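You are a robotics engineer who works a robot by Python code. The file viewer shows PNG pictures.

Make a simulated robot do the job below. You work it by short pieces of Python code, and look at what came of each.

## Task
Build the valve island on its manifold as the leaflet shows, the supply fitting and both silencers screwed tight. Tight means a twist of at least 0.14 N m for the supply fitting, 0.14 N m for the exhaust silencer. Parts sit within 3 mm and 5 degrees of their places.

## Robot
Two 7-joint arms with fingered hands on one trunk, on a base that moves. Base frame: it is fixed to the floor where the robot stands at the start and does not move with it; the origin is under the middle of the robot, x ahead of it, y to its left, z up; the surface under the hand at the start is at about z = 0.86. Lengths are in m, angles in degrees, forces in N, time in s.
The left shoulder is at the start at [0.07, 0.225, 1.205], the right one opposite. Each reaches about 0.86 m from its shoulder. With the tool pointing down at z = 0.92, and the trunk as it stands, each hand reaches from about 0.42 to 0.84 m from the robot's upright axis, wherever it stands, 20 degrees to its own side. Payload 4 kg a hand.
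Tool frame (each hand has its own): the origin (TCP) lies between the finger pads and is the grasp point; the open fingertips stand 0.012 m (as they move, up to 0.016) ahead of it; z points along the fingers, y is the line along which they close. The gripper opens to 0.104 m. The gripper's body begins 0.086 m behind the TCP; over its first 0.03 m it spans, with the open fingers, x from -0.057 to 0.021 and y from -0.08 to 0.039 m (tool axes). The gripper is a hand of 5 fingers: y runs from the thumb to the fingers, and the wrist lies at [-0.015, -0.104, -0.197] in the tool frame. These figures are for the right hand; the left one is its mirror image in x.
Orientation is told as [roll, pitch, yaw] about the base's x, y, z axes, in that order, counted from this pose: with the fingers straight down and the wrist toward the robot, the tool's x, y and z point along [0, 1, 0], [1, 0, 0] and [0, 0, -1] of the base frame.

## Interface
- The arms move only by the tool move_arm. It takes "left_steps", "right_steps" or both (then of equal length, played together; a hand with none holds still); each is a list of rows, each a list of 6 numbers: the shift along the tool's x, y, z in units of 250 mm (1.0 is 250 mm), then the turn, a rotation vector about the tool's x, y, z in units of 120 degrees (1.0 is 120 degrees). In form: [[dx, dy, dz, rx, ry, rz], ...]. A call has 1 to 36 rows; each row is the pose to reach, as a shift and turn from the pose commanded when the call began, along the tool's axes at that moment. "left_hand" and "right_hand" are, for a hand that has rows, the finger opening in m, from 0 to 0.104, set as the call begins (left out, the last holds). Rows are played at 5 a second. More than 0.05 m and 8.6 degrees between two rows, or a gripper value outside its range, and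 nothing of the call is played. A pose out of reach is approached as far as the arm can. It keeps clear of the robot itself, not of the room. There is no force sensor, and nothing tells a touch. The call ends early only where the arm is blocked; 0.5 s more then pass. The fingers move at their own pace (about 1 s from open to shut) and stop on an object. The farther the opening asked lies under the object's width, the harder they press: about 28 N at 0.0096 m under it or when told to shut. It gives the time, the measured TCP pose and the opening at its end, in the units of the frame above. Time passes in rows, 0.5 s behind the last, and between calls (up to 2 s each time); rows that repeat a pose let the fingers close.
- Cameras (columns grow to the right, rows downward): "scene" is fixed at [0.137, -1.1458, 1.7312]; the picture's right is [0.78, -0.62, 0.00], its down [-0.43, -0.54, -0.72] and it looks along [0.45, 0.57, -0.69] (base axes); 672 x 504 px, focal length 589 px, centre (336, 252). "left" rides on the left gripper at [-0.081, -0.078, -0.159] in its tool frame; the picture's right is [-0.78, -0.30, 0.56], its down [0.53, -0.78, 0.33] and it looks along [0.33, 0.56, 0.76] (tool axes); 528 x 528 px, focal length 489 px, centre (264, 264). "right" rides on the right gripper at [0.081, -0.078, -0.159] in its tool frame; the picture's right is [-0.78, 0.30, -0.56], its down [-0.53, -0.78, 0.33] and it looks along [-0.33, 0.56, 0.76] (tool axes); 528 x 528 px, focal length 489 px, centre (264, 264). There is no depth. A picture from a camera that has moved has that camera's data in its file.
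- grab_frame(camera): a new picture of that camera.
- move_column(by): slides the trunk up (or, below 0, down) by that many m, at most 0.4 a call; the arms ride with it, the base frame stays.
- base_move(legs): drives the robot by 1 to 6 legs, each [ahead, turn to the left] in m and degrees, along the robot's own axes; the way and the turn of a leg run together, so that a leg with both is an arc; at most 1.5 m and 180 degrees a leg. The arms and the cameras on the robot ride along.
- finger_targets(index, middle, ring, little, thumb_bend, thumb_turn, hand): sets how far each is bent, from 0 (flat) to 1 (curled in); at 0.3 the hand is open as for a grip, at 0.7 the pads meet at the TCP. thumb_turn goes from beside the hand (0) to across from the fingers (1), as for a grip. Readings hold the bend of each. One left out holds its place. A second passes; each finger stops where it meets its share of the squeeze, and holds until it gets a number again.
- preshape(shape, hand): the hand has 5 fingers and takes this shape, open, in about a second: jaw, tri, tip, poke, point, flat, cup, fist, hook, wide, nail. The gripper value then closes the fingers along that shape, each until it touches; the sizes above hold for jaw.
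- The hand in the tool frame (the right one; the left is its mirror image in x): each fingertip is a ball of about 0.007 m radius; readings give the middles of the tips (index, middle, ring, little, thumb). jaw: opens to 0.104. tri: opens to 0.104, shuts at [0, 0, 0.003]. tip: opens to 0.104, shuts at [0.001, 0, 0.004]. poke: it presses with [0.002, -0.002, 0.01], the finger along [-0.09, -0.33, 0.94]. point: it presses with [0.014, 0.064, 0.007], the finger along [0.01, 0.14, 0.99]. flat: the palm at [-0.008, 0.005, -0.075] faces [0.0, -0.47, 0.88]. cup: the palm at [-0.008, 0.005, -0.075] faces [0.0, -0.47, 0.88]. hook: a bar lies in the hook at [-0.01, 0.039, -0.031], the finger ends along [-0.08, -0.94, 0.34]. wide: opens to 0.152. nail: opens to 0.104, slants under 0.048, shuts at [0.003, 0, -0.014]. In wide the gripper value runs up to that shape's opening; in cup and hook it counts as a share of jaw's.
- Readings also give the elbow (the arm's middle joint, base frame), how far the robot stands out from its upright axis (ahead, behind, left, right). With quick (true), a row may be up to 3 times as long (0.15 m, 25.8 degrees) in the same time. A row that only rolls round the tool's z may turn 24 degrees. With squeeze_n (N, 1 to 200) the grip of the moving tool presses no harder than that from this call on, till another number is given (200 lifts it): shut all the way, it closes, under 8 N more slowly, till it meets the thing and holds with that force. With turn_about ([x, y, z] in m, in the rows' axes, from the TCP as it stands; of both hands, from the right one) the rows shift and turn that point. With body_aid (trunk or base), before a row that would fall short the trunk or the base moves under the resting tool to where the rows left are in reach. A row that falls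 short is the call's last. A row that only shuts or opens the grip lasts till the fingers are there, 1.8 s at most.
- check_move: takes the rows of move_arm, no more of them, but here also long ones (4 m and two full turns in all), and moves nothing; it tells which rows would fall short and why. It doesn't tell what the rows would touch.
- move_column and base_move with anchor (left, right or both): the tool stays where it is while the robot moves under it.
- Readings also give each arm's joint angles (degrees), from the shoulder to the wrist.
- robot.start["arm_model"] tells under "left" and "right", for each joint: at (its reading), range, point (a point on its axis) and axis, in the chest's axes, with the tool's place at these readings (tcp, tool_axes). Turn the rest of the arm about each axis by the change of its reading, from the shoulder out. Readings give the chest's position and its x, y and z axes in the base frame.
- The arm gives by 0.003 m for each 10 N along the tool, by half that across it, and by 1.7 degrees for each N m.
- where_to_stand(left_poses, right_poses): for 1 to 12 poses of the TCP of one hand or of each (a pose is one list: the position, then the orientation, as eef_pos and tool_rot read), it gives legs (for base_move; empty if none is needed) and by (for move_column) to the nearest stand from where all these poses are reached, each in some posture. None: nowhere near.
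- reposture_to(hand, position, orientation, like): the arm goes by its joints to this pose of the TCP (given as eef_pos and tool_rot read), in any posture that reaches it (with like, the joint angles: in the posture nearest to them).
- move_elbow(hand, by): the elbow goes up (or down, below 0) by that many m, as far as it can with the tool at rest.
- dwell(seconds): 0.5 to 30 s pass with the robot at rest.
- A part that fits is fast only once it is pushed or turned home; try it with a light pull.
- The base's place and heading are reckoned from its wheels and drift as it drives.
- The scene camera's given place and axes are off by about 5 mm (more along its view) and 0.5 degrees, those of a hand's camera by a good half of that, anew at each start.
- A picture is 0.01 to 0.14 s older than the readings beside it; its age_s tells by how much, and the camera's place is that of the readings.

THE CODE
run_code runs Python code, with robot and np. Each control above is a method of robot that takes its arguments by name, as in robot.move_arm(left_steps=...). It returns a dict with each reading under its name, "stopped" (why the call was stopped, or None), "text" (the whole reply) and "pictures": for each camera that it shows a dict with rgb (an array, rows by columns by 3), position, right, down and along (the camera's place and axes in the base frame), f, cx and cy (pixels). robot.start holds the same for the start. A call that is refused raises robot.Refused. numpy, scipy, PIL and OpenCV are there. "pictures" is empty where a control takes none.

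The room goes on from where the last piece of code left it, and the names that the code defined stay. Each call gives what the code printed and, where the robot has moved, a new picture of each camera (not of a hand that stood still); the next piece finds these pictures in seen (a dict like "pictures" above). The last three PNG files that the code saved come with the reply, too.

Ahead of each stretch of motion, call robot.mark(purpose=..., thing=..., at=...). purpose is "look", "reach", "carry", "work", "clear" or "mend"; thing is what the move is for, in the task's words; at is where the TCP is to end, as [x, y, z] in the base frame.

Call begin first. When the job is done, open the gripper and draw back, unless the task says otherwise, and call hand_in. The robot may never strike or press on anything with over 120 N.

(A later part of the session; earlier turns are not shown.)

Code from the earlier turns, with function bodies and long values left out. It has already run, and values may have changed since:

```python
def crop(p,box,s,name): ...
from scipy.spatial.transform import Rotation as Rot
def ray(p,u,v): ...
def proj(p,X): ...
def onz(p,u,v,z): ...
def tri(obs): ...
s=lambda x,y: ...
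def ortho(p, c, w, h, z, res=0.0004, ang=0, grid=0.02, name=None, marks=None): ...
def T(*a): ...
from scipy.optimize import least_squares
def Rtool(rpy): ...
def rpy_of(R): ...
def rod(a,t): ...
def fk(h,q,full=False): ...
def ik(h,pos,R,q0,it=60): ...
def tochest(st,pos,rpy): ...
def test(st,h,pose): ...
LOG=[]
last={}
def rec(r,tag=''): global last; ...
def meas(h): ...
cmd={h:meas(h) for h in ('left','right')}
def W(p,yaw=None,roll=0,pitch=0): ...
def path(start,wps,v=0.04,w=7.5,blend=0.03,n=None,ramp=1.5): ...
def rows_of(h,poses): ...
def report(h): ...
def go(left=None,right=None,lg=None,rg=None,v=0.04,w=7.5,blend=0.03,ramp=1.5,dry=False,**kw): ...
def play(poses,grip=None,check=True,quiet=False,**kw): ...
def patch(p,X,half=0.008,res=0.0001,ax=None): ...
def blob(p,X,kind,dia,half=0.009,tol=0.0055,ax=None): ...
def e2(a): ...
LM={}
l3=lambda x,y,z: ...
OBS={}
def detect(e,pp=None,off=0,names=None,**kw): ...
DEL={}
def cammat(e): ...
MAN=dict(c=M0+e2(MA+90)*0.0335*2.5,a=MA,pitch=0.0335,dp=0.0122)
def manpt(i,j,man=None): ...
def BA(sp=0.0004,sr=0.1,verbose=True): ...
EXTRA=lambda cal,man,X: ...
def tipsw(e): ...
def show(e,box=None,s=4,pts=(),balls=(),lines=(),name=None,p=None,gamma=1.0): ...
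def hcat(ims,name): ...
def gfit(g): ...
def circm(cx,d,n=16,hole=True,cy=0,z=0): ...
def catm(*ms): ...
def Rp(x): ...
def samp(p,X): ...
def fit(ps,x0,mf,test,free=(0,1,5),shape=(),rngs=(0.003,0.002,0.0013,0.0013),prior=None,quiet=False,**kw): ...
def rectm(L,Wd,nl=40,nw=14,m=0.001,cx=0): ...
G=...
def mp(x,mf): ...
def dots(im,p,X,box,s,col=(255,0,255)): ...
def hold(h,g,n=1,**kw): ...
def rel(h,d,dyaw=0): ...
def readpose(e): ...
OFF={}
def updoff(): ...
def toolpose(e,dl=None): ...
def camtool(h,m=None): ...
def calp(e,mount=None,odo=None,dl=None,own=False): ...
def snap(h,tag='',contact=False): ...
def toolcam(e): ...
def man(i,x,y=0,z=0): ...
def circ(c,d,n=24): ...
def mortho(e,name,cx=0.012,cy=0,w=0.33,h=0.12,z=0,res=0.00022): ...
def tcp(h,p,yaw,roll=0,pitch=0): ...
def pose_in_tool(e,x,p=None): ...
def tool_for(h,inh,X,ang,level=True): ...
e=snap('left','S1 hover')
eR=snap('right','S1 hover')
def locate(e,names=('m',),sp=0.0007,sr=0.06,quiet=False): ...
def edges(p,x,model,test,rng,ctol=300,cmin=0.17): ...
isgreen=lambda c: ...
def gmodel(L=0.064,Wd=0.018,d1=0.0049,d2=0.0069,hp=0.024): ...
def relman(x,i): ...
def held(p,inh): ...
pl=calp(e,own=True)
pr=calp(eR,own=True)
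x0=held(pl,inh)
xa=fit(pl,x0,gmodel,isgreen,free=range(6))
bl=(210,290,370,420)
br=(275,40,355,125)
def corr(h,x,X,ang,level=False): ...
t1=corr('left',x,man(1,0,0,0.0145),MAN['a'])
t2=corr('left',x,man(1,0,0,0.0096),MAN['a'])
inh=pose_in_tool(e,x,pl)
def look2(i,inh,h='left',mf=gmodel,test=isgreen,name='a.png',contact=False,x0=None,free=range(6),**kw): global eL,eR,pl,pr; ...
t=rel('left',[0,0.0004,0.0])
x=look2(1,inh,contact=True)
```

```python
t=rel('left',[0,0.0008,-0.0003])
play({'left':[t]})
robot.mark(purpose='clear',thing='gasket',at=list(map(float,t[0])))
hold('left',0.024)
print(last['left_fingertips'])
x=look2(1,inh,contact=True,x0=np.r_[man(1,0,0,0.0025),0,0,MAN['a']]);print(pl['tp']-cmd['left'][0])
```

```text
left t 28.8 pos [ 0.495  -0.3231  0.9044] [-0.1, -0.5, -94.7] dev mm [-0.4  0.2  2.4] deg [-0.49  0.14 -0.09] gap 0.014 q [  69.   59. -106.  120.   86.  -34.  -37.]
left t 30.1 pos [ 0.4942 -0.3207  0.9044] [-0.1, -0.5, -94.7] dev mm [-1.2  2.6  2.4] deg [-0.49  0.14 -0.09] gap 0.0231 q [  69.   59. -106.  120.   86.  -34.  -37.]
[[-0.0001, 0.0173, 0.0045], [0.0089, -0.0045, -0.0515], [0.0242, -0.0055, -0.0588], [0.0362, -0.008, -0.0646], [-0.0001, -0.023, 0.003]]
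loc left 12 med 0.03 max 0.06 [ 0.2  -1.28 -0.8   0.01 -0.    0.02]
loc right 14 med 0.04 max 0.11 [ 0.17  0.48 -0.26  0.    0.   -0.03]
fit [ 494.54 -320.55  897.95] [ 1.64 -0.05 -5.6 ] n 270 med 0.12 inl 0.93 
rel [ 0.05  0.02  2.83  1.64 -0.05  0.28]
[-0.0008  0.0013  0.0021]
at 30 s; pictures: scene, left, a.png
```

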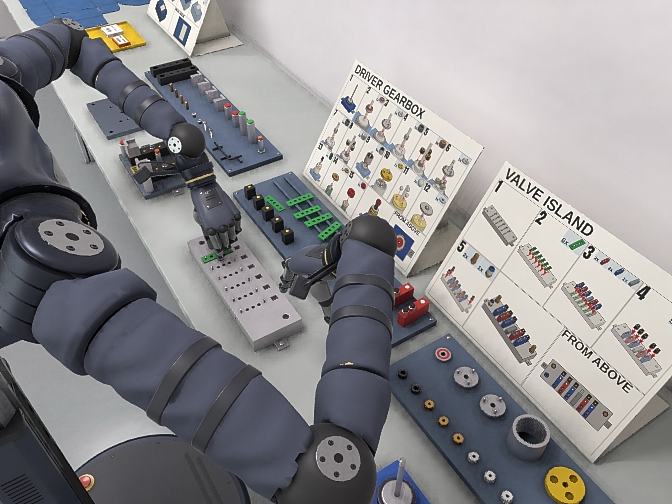

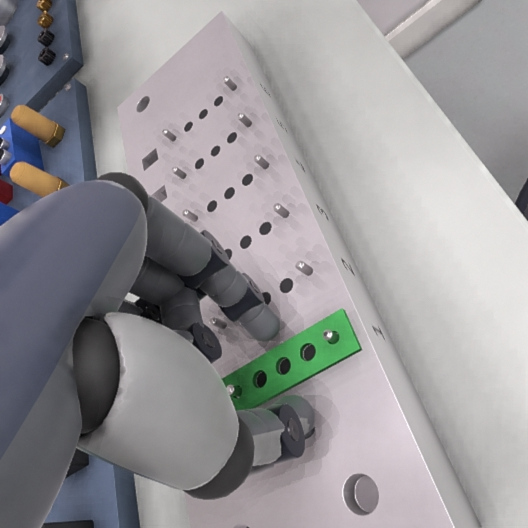

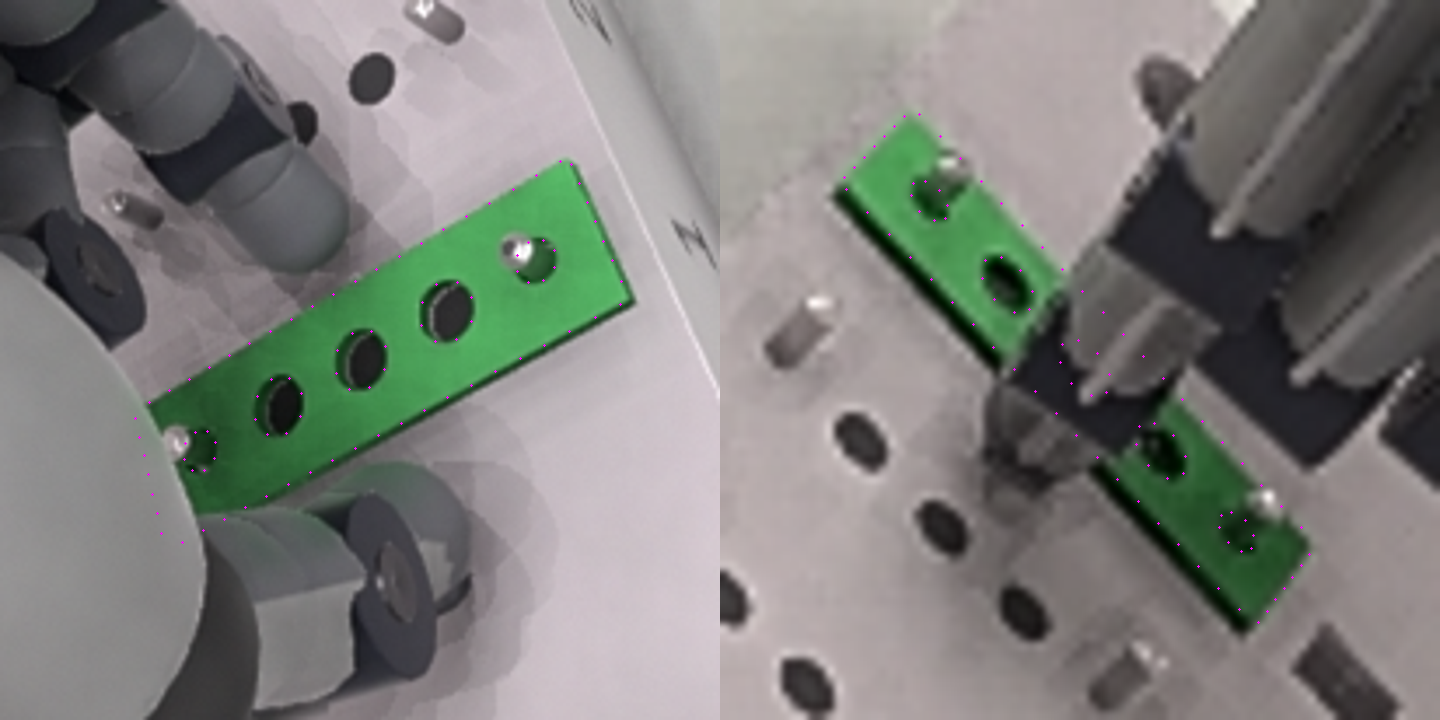

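```python
updoff()
ps=[calp(LOG[i],own=True) for i in (7,9,11)]
for k in range(2,7): G[k]=fit(ps,G[k],gmodel,isgreen,free=(0,1,2,5))
def grasp_pose(h,X,yaw,inpos):
    R=Rtool([0,0,yaw]);return (np.array(X)-R@np.array(inpos)-OFF[h],R)
def up(t,z): return (np.r_[t[0][:2],z],t[1])
GIN=np.array([-0.0008,-0.0020,0.0020])
def pick_gasket(k,zc=0.945):
    g=G[k];t=grasp_pose('left',g[:3],g[5]-90,GIN)
    robot.mark(purpose='reach',thing='gasket',at=list(map(float,t[0])))
    go(left=[up(cmd['left'],zc),up(t,zc),up(t,0.905),t],lg=0.028,v=0.035,blend=0.025)
    hold('left',0,squeeze_n=6)
    e=snap('left','G%d closed'%k);p=calp(e)
    x=fit(p,g,gmodel,isgreen,free=(0,1,5));inh=pose_in_tool(e,x,p);print('in hand',inh[0],last['left_fingertips'][0],last['left_fingertips'][4])
    box=(200,260,380,440);dots(show(e,box,4.5,p=p),p,mp(x,gmodel),box,4.5).save('b.png')
    return inh
def carry_gasket(i,inh,zc=0.945):
    t=tool_for('left',inh,man(i,0,0,0.016),MAN['a'],False)
    robot.mark(purpose='carry',thing='gasket',at=list(map(float,t[0]-[0,0,0.008])))
    go(left=[up(cmd['left'],zc),up(t,zc),t],blend=0.03,v=0.035)
    return look2(i,inh)
inh=pick_gasket(2)
```

```text
left 6 off [-0.36  0.88  0.83] sd [0.63 0.45 0.54]
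right 3 off [ 0.04 -0.9   0.69] sd [0.29 0.22 0.45]
fit [ 740.64 -266.5   888.15] [ 0.    0.   -5.95] n 409 med 0.10 inl 0.97 
fit [ 728.06 -313.22  888.  ] [ 0.    0.   -6.88] n 486 med 0.08 inl 0.98 
fit [ 732.05 -350.28  888.04] [ 0.    0.   -5.92] n 519 med 0.08 inl 1.00 
fit [ 729.76 -393.65  888.04] [ 0.    0.   12.55] n 546 med 0.08 inl 1.00 
fit [ 692.  -233.6  879.8] [  0.     0.   -88.33] n 564 med 0.16 inl 0.99 
left t 33.0 pos [ 0.7413 -0.2676  0.89  ] [-0.2, -0.1, -95.8] dev mm [-0.3  1.9  0.7] deg [-0.08  0.21  0.15] gap 0.0284 q [ 69.  36. -90.  56. 123. -62. -86.]
left t 34.3 pos [ 0.7407 -0.2677  0.8924] [0.0, -0.1, -95.8] dev mm [-0.9  1.8  3.1] deg [-0.1   0.01  0.15] gap 0.0129 q [ 69.  36. -90.  56. 123. -62. -86.]
fit [ 740.19 -264.61  888.15] [ 0.    0.   -7.12] n 125 med 0.19 inl 0.95 
in hand [-0.0013 -0.0036  0.0025] [-0.0012, 0.011, 0.0036] [0.0004, -0.0159, 0.0023]
at 34 s; pictures: scene, left, b.png
```

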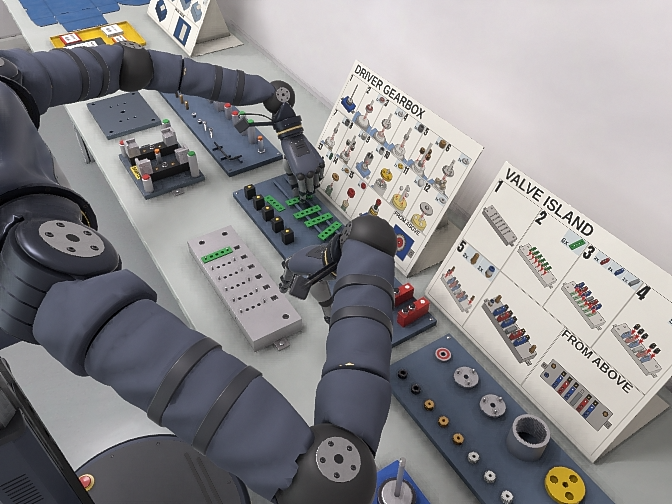

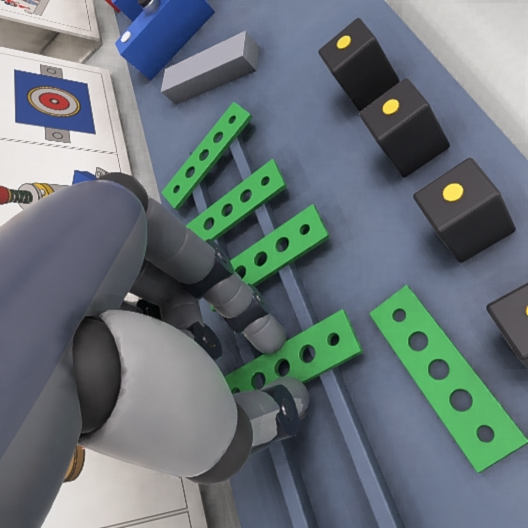

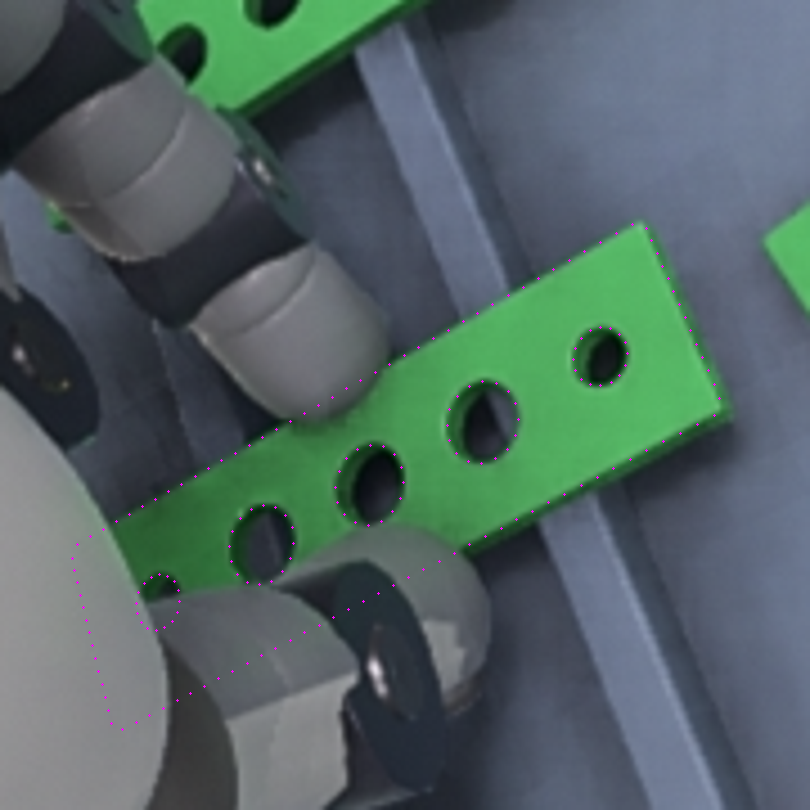

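```python
x=carry_gasket(2,inh);inh=pose_in_tool(eL,x,pl);print(inh[0])
```

```text
left t 37.2 pos [ 0.4918 -0.3578  0.9131] [-0.2, -0.2, -94.7] dev mm [-0.7  0.2  0.3] deg [-0.18  0.22 -0.12] gap 0.0001 q [  73.   53. -108.  121.   79.  -34.  -25.]
loc left 12 med 0.05 max 0.11 [-0.58 -0.22  0.24 -0.01 -0.02 -0.03]
loc right 14 med 0.03 max 0.09 [ 0.26  0.28 -0.38 -0.02 -0.   -0.04]
fit [ 492.88 -332.81  896.91] [-4.23  3.45 -7.97] n 75 med 0.42 inl 0.56 
rel [-0.35 20.71  1.8  -4.23  3.45 -2.08]
[-0.0006 -0.0246  0.0168]
at 37 s; pictures: scene, left, a.png
```

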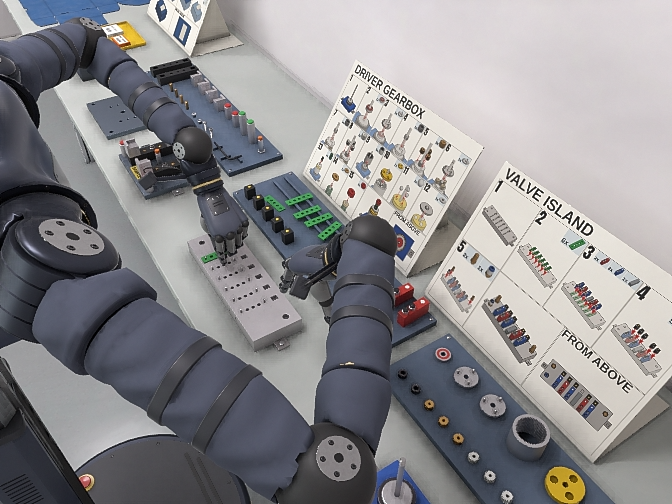

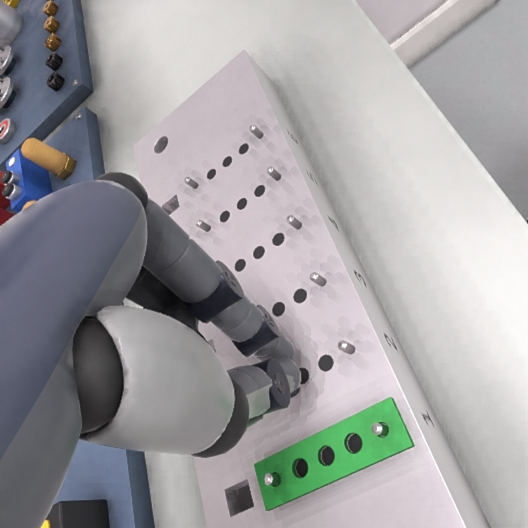

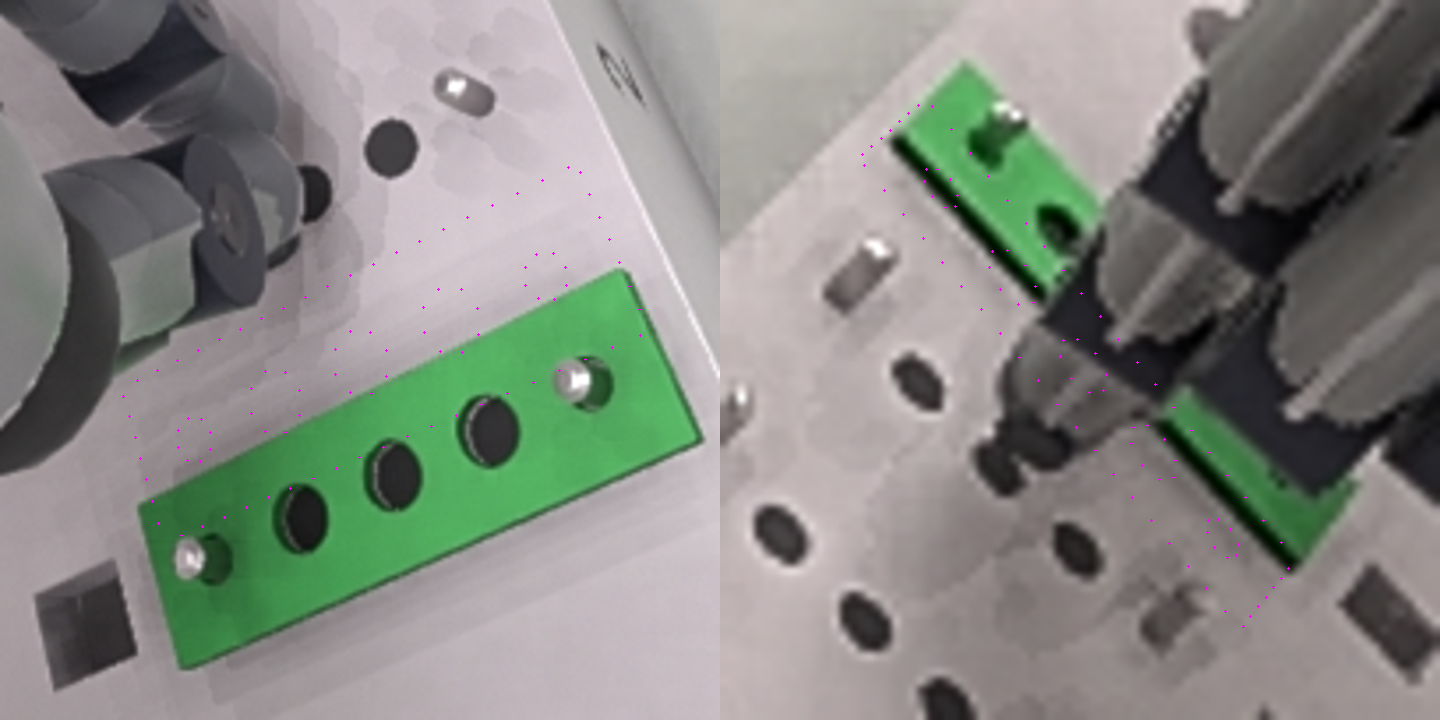

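```python
eS=snap('scene');pS=calp(eS);b=(235,170,355,250)
im=show(eS,b,10,p=pS)
for k in range(2,7): dots(im,pS,mp(G[k],gmodel)[:108:2],b,10)
im.save('a.png')
fit(pS,G[2],gmodel,isgreen,rngs=(0.006,0.005,0.004));fit(pS,G[3],gmodel,isgreen,rngs=(0.006,0.005,0.004))
hcat([show(LOG[i],(220,290,340,440),4.5,p=toolcam(LOG[i])) for i in (10,11,[e['i'] for e in LOG if e['tag']=='G2 closed'][0])],'b.png')
```

```text
fit [ 740.03 -265.58  888.15] [ 0.    0.   -7.89] n 179 med 0.22 inl 0.78 
fit [ 727.92 -313.39  888.  ] [ 0.    0.   -6.89] n 179 med 0.11 inl 0.95
at 37 s; pictures: a.png, b.png
```

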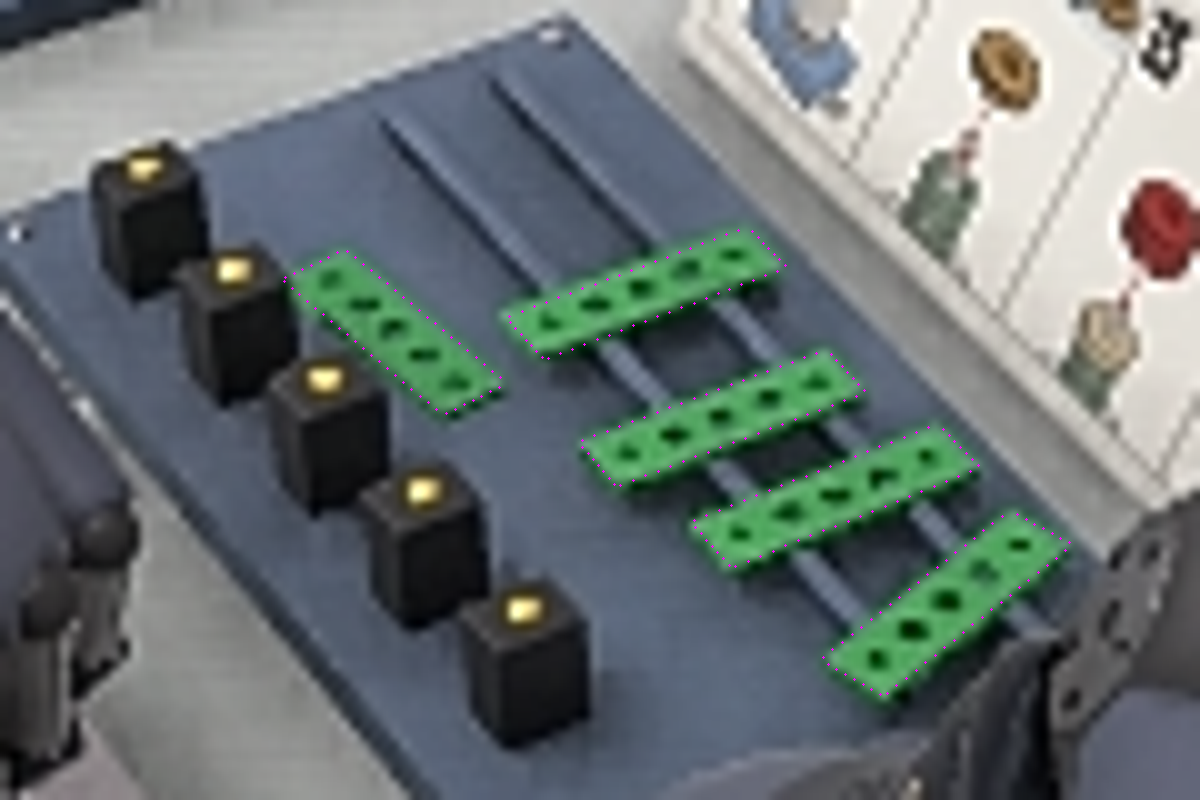

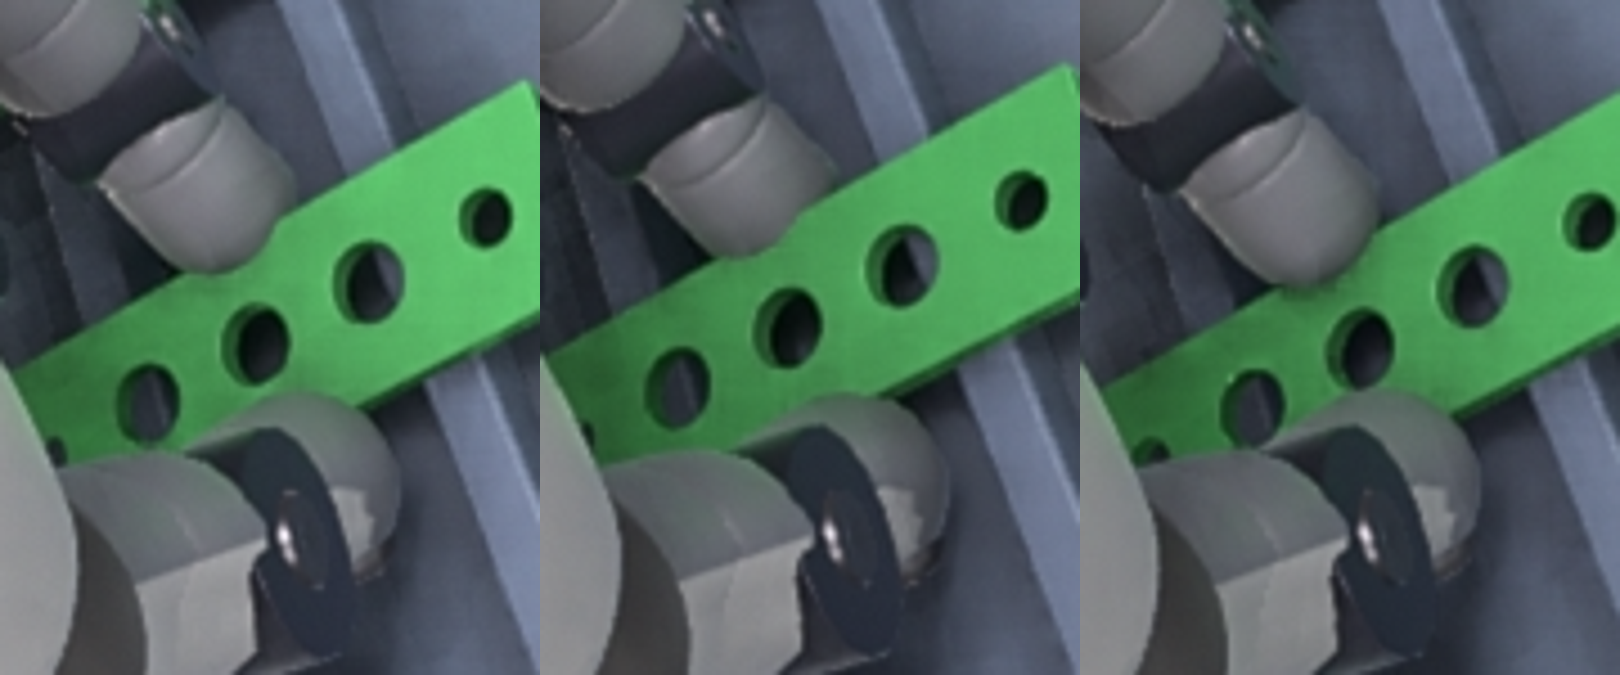

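```python
def gref(e,ks):
    """camera offset from gaskets that lie still"""
    p=calp(e);d=np.array([fit(p,G[k],gmodel,isgreen,free=(0,1,2,5),quiet=True)[:3]-G[k][:3] for k in ks]);d=np.median(d,0);DEL[e['i']]=np.r_[-d,0,0,0];return calp(e,own=True)
e=[e for e in LOG if e['tag']=='G2 closed'][0];p=gref(e,(3,4,5));print('true tcp',p['tp'],p['tp']-e['cp'])
G[2]=np.array([0.7402,-0.2654,0.8881,0,0,-7.6])
GIN=np.array([-0.0010,-0.0028,-0.0006])
def pick_gasket(k,ks,zc=0.945,purpose='reach'):
    g=G[k];t=grasp_pose('left',g[:3],g[5]-90,GIN)
    robot.mark(purpose=purpose,thing='gasket',at=list(map(float,t[0])))
    go(left=[up(cmd['left'],zc),up(t,zc),up(t,0.905),t],lg=0.028,v=0.035,blend=0.025)
    hold('left',0,squeeze_n=6)
    e=snap('left','G%d closed'%k);p=gref(e,ks) if ks else calp(e);print('true-cmd',p['tp']-e['cp'])
    x=fit(p,g,gmodel,isgreen,free=(0,1,5));inh=pose_in_tool(e,x,p);print('in hand',inh[0],last['left_fingertips'][0],last['left_fingertips'][4])
    box=(200,260,380,440);dots(show(e,box,4.5,p=p),p,mp(x,gmodel),box,4.5).save('b.png')
    return inh
inh=pick_gasket(2,(3,4,5),purpose='mend')
```

```text
true tcp [ 0.7414 -0.2677  0.8914] [-0.0002  0.0017  0.0021]
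left t 40.0 pos [ 0.7413 -0.2683  0.8878] [-0.2, -0.1, -97.9] dev mm [0.1 0.9 1.1] deg [-0.07  0.21 -0.3 ] gap 0.0273 q [ 68.  35. -90.  54. 123. -64. -89.]
left t 41.3 pos [ 0.7414 -0.2679  0.8882] [0.0, -0.1, -97.8] dev mm [0.2 1.3 1.5] deg [-0.1   0.01 -0.2 ] gap 0.0145 q [ 68.  35. -90.  54. 123. -63. -89.]
true-cmd [-0.0002  0.0015  0.0004]
fit [ 740.65 -265.6   888.1 ] [ 0.    0.   -8.14] n 133 med 0.13 inl 0.89 
in hand [-0.0006 -0.002  -0.0011] [-0.0016, 0.0119, 0.0034] [-0.0001, -0.0166, 0.0033]
at 41 s; pictures: scene, left, b.png
```

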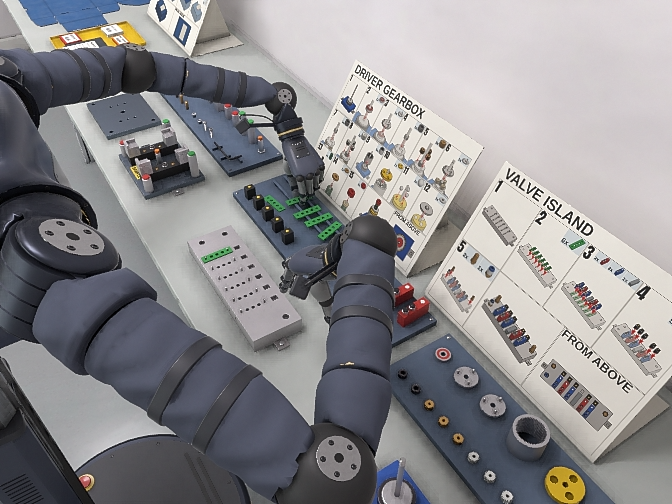

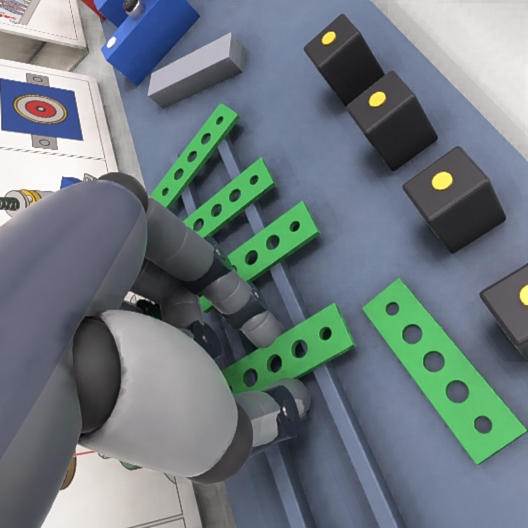

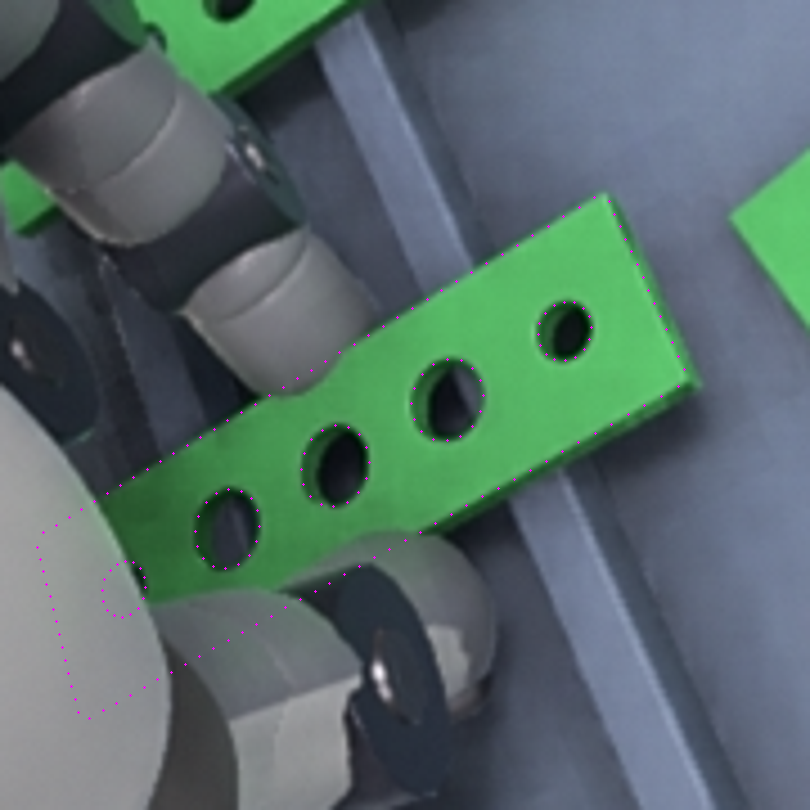

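```python
x=carry_gasket(2,inh);inh=pose_in_tool(eL,x,pl);print(inh[0])
```

```text
left t 44.2 pos [ 0.4898 -0.355   0.9103] [0.1, -0.1, -96.0] dev mm [-2.   1.4  1.1] deg [-0.11 -0.09 -0.43] gap 0.0119 q [  72.   53. -108.  120.   80.  -34.  -28.]
loc left 9 med 0.03 max 0.10 [-0.69 -0.3  -0.32 -0.01  0.    0.09]
loc right 12 med 0.04 max 0.11 [ 0.27  0.17 -0.19 -0.02 -0.   -0.04]
fit [ 490.09 -353.61  910.7 ] [ 3.4  -0.15 -5.74] n 249 med 0.16 inl 0.88 
rel [-0.99 -0.26 15.59  3.4  -0.15  0.14]
[-0.0006 -0.0019 -0.0009]
at 44 s; pictures: scene, left, a.png
```

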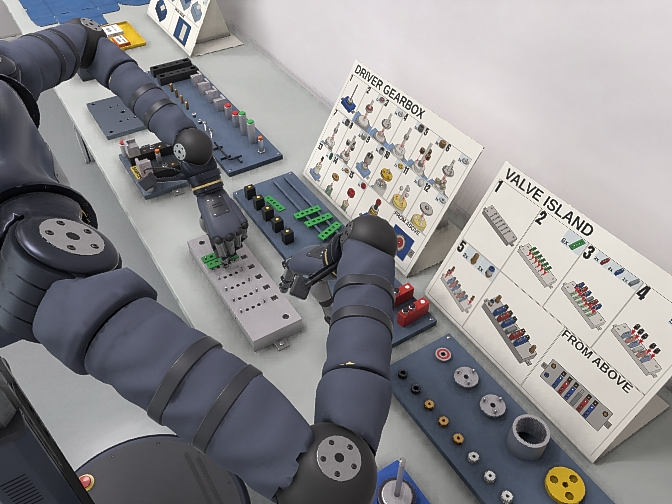

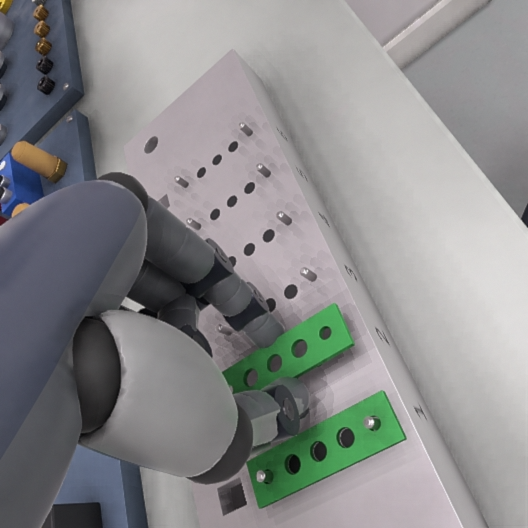

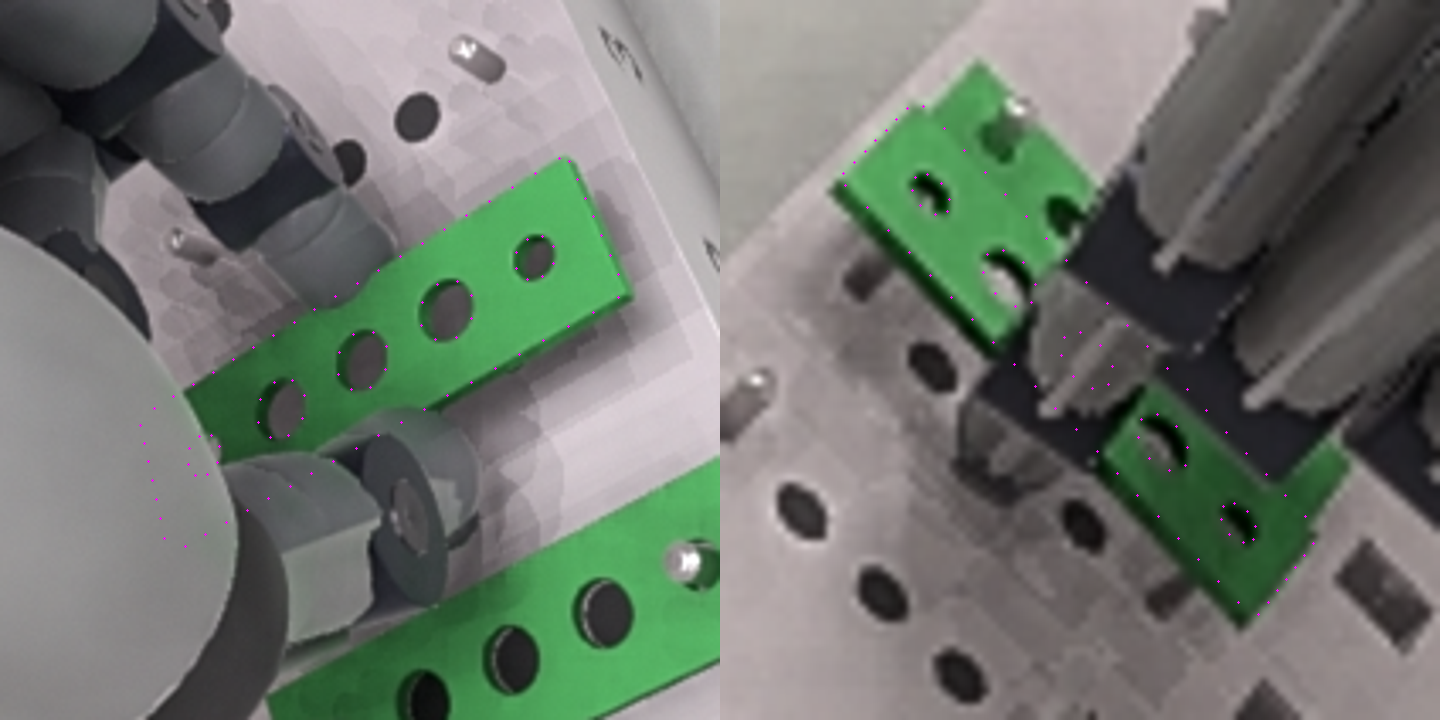

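```python
def set_gasket(i,x,inh):
    zt=0.0091-inh[0][2]-0.0003
    t1=corr('left',x,man(i,0,0,0.0135),MAN['a']);t2=corr('left',x,man(i,0,0,zt),MAN['a'])
    play({'left':[t1,t1,t2]},{'left':0},squeeze_n=2)
    x=look2(i,inh,contact=True,name='c.png');r_=relman(x,i)
    err=np.hypot(r_[0],abs(r_[1])+abs(r_[5])*0.42)
    print('err',err)
    if err>0.8: return x,False
    robot.mark(purpose='clear',thing='gasket',at=list(map(float,t2[0])))
    hold('left',0.024)
    return look2(i,inh,contact=True,x0=np.r_[man(i,0,0,0.0028),0,0,MAN['a']]),True
x,ok=set_gasket(2,x,inh)
```

```text
left t 45.2 pos [ 0.4923 -0.3558  0.9059] [0.0, 0.0, -95.8] dev mm [-0.5  0.4  2.5] deg [ 0.    0.   -0.08] gap 0.0127 q [  72.   53. -108.  120.   80.  -33.  -28.]
loc left 9 med 0.04 max 0.08 [-1.03 -0.57 -0.58 -0.02  0.01  0.06]
loc right 12 med 0.05 max 0.10 [ 0.2   0.15 -0.14 -0.01  0.01 -0.04]
fit [ 491.38 -353.02  905.23] [ 1.25  1.75 -6.58] n 251 med 0.15 inl 0.85 
rel [ 0.24  0.45 10.11  1.25  1.75 -0.7 ]
err 0.7817518787953118
left t 46.5 pos [ 0.4924 -0.3559  0.9059] [0.0, 0.0, -95.8] dev mm [-0.4  0.3  2.5] deg [ 0.    0.   -0.08] gap 0.0224 q [  72.   53. -108.  120.   80.  -33.  -28.]
loc left 9 med 0.04 max 0.09 [-1.11 -0.61 -0.63 -0.02  0.    0.04]
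loc right 12 med 0.04 max 0.10 [ 0.18  0.19 -0.2  -0.01  0.   -0.03]
fit [ 491.37 -353.76  897.89] [ 1.21 -0.11 -6.19] n 279 med 0.12 inl 0.92 
rel [ 0.3  -0.28  2.77  1.21 -0.11 -0.31]
at 47 s; pictures: scene, left, c.png, a.png
```

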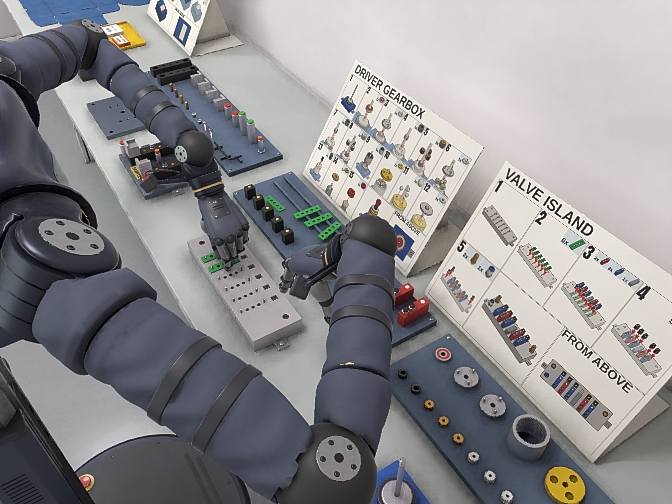

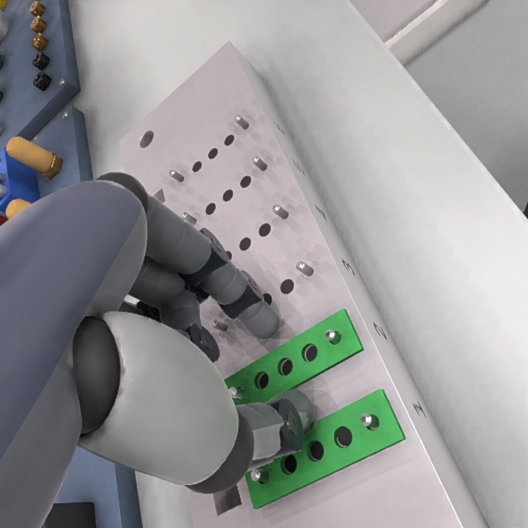

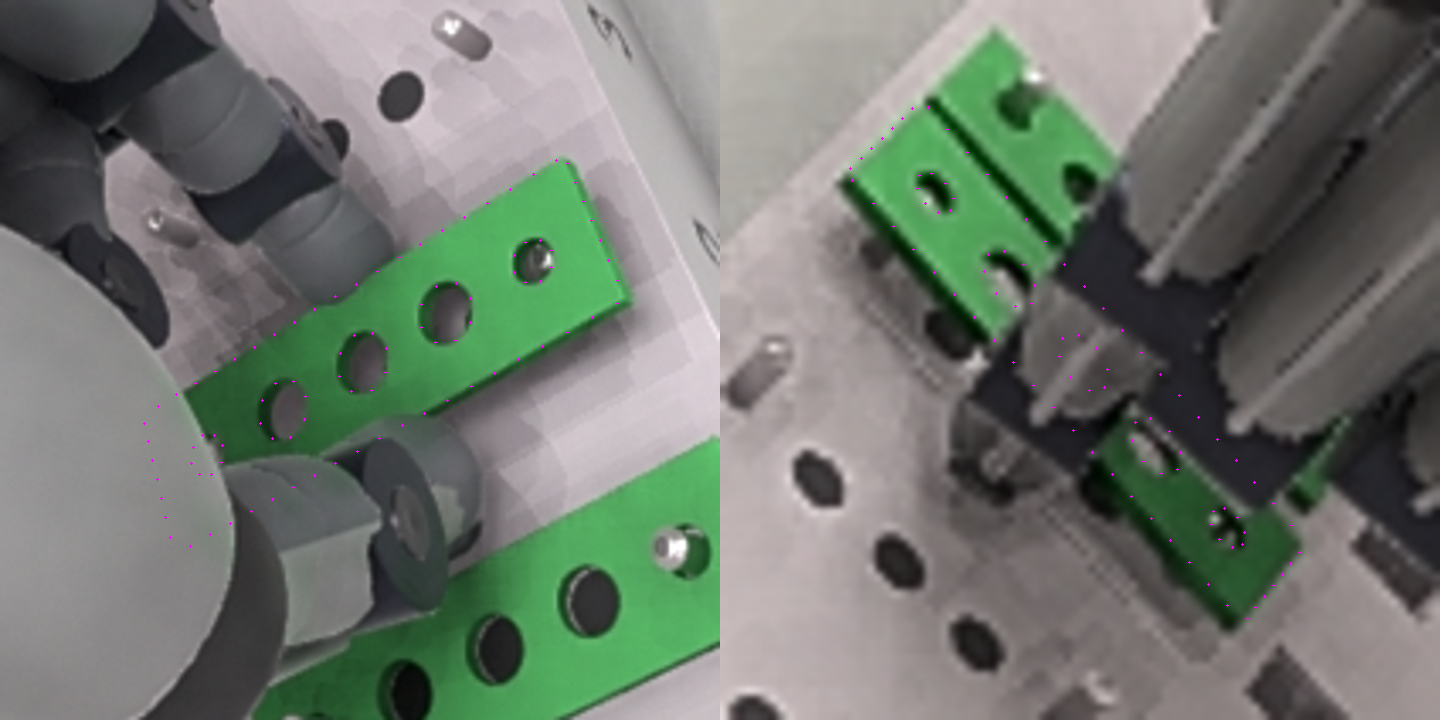

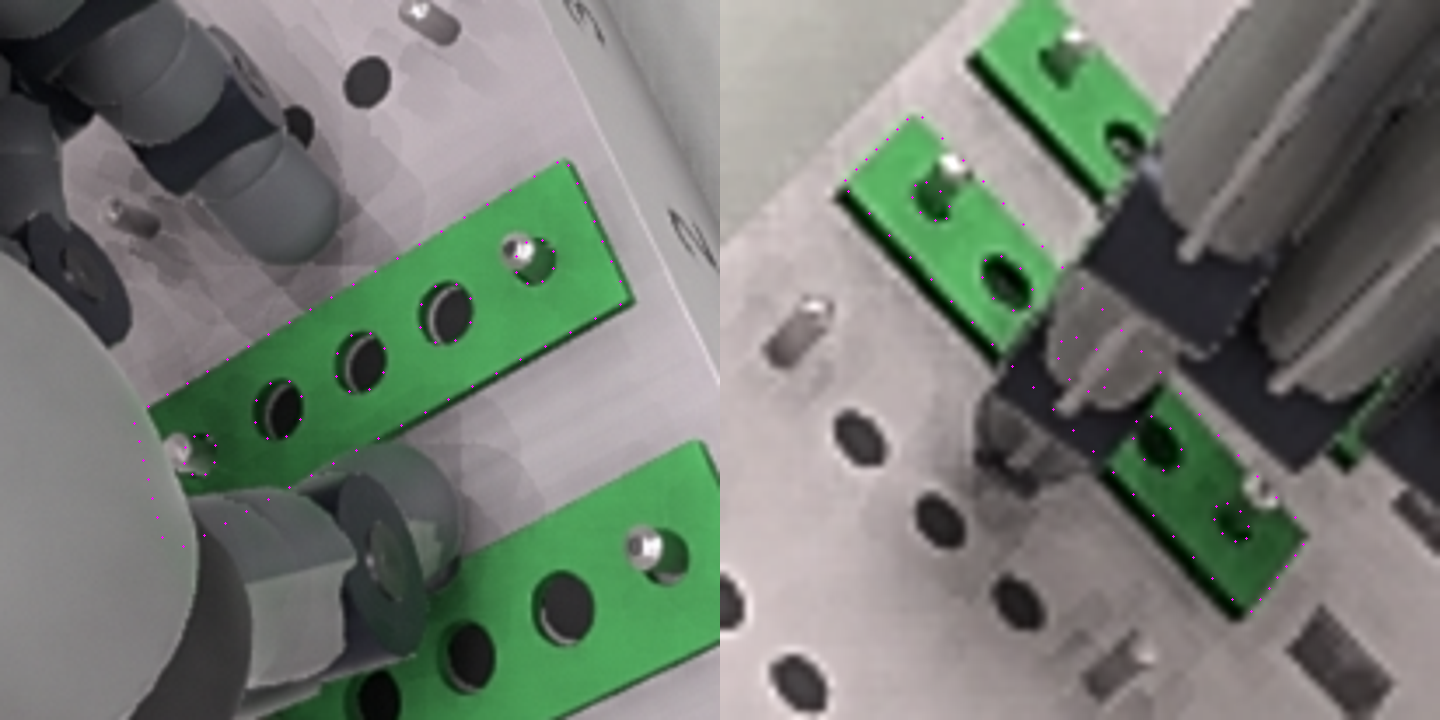

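```python
print(last['left_fingertips'])
GIN=np.array([-0.0010,-0.0015,-0.0007])
def pick_gasket(k,ks,zc=0.945,purpose='reach',lg=None):
    g=G[k];t=grasp_pose('left',g[:3],g[5]-90,GIN)
    robot.mark(purpose=purpose,thing='gasket',at=list(map(float,t[0])))
    go(left=[up(cmd['left'],zc),up(t,zc),up(t,0.905),t],lg=lg,v=0.035,blend=0.025)
    hold('left',0,squeeze_n=6)
    e=snap('left','G%d closed'%k);p=gref(e,ks) if ks else locate(e,('c','b','r'));print('true-cmd',p['tp']-e['cp'])
    x=fit(p,g,gmodel,isgreen,free=(0,1,5));inh=pose_in_tool(e,x,p);print('in hand',inh[0],last['left_fingertips'][0],last['left_fingertips'][4])
    box=(200,260,380,440);dots(show(e,box,4.5,p=p),p,mp(x,gmodel),box,4.5).save('b.png')
    return inh
inh=pick_gasket(3,(4,5))
if inh[0][2]<0.0003 and last['left_finger_gap']>0.01:
    x=carry_gasket(3,inh);inh=pose_in_tool(eL,x,pl);print(inh[0])
```

```text
[[0.0005, 0.0178, 0.0034], [0.0078, -0.004, -0.0529], [0.0249, -0.0063, -0.0598], [0.0356, -0.0072, -0.0675], [0.0008, -0.0212, 0.0031]]
left t 49.2 pos [ 0.73   -0.3137  0.8889] [-0.1, 0.0, -97.1] dev mm [0.8 2.  2.4] deg [ 0.01  0.1  -0.22] gap 0.023 q [ 69.  34. -92.  60. 121. -58. -81.]
left t 49.9 pos [ 0.7301 -0.3141  0.8889] [0.0, 0.0, -97.0] dev mm [0.9 1.6 2.4] deg [ 0.    0.   -0.12] gap 0.0057 q [ 69.  34. -92.  60. 121. -58. -81.]
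true-cmd [0.0009 0.0009 0.0016]
fit [ 728.08 -313.97  888.  ] [ 0.    0.   -7.16] n 140 med 0.10 inl 0.95 
in hand [-0.0021 -0.0006  0.0001] [-0.0003, 0.0146, 0.006] [0.0011, -0.0156, 0.0034]
at 50 s; pictures: scene, left, b.png
```

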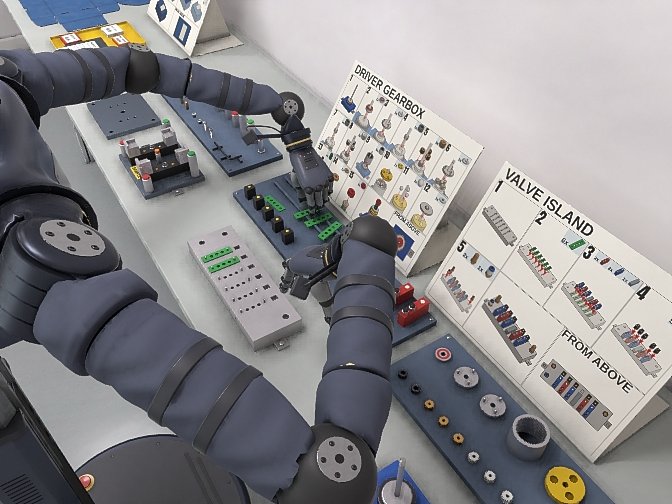

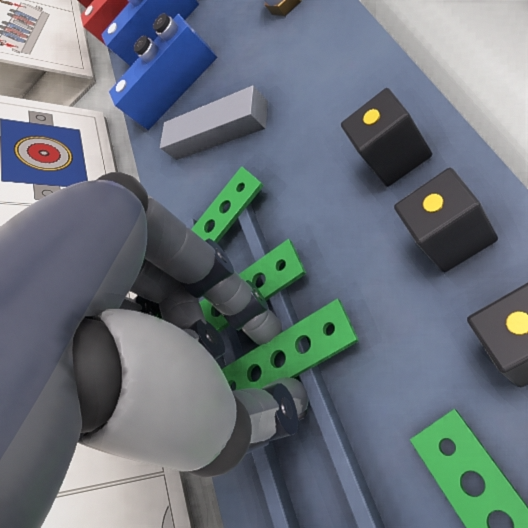

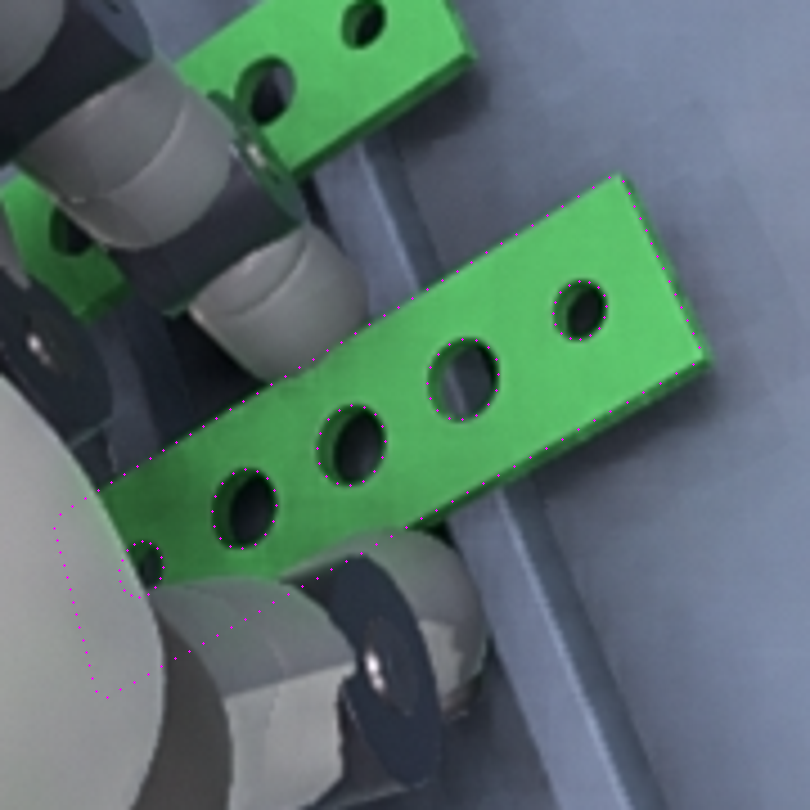

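```python
print(last['text'])
r=rec(robot.dwell(seconds=0.5));print(r['left_finger_gap'],r['left_fingertips'],r['left_bend'],r['left_eef_pos'])
e=snap('left','G3 closed');p=gref(e,(4,5));print(p['tp']-e['cp'])
x=fit(p,G[3],gmodel,isgreen,free=(0,1,5));inh=pose_in_tool(e,x,p);print(inh[0])
box=(180,240,380,440);dots(show(e,box,5,p=p),p,mp(x,gmodel),box,5).save('b.png')
```

```text
t: 49.9
left_eef_pos: [0.7301, -0.3141, 0.8889]
left_tool_rot: [0.0, 0.0, -97.0]
left_finger_gap: 0.0057
left_shape: tip
left_bend: [0.61, 0.93, 0.95, 0.96, 0.66, 1.0]
left_fingertips: [[-0.0003, 0.0146, 0.006], [0.0082, -0.004, -0.0482], [0.0252, -0.0066, -0.0558], [0.0362, -0.0078, -0.0624], [0.0011, -0.0156, 0.0034]]
left_joint angles: [69.3, 33.7, -92.2, 60.0, 120.9, -57.8, -81.2]
left_elbow: [0.5077, -0.0692, 1.1968]
right_eef_pos: [0.4994, -0.6411, 1.0197]
right_tool_rot: [0.2, 0.0, 94.9]
right_finger_gap: 0.1035
right_shape: jaw
right_bend: [0.3, 0.3, 0.3, 0.3, 0.3, 0.97]
right_fingertips: [[0.0066, 0.0574, 0.0025], [-0.0111, 0.0589, 0.0041], [-0.0289, 0.0594, -0.0002], [-0.0427, 0.0567, -0.0186], [-0.0001, -0.0591, 0.002]]
right_joint angles: [54.8, 62.2, -63.2, 117.8, 103.0, -69.3, -53.8]
right_elbow: [0.2935, -0.9535, 1.2087]
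left joints allow a turn about the tool's z of: [50.0, -30.0]
trunk travel left (down, up): [-0.794, 0.146]
robot x, y, heading: [0.1283, -0.4212, -5.5]
stands out: [0.649, 0.27, 0.457, 0.584]
chest position: [0.1318, -0.4249, 1.2987]
chest axes: [[0.995, -0.0994, -0.0003], [0.0994, 0.995, 0.0003], [0.0003, -0.0003, 1.0]]
0.0101 [[-0.0004, 0.0139, 0.0053], [0.0077, -0.0037, -0.0521], [0.0252, -0.0073, -0.0587], [0.0341, -0.0077, -0.0655], [0.0015, -0.0148, 0.0034]] [0.63, 0.96, 0.98, 0.99, 0.65, 1.0] [0.7282, -0.3148, 0.8886]
[0.0011 0.0011 0.0012]
fit [ 728.19 -313.58  888.  ] [ 0.    0.   -8.07] n 139 med 0.18 inl 0.92 
[-0.0023 -0.0008 -0.0003]
at 50 s; pictures: scene, left, b.png
```

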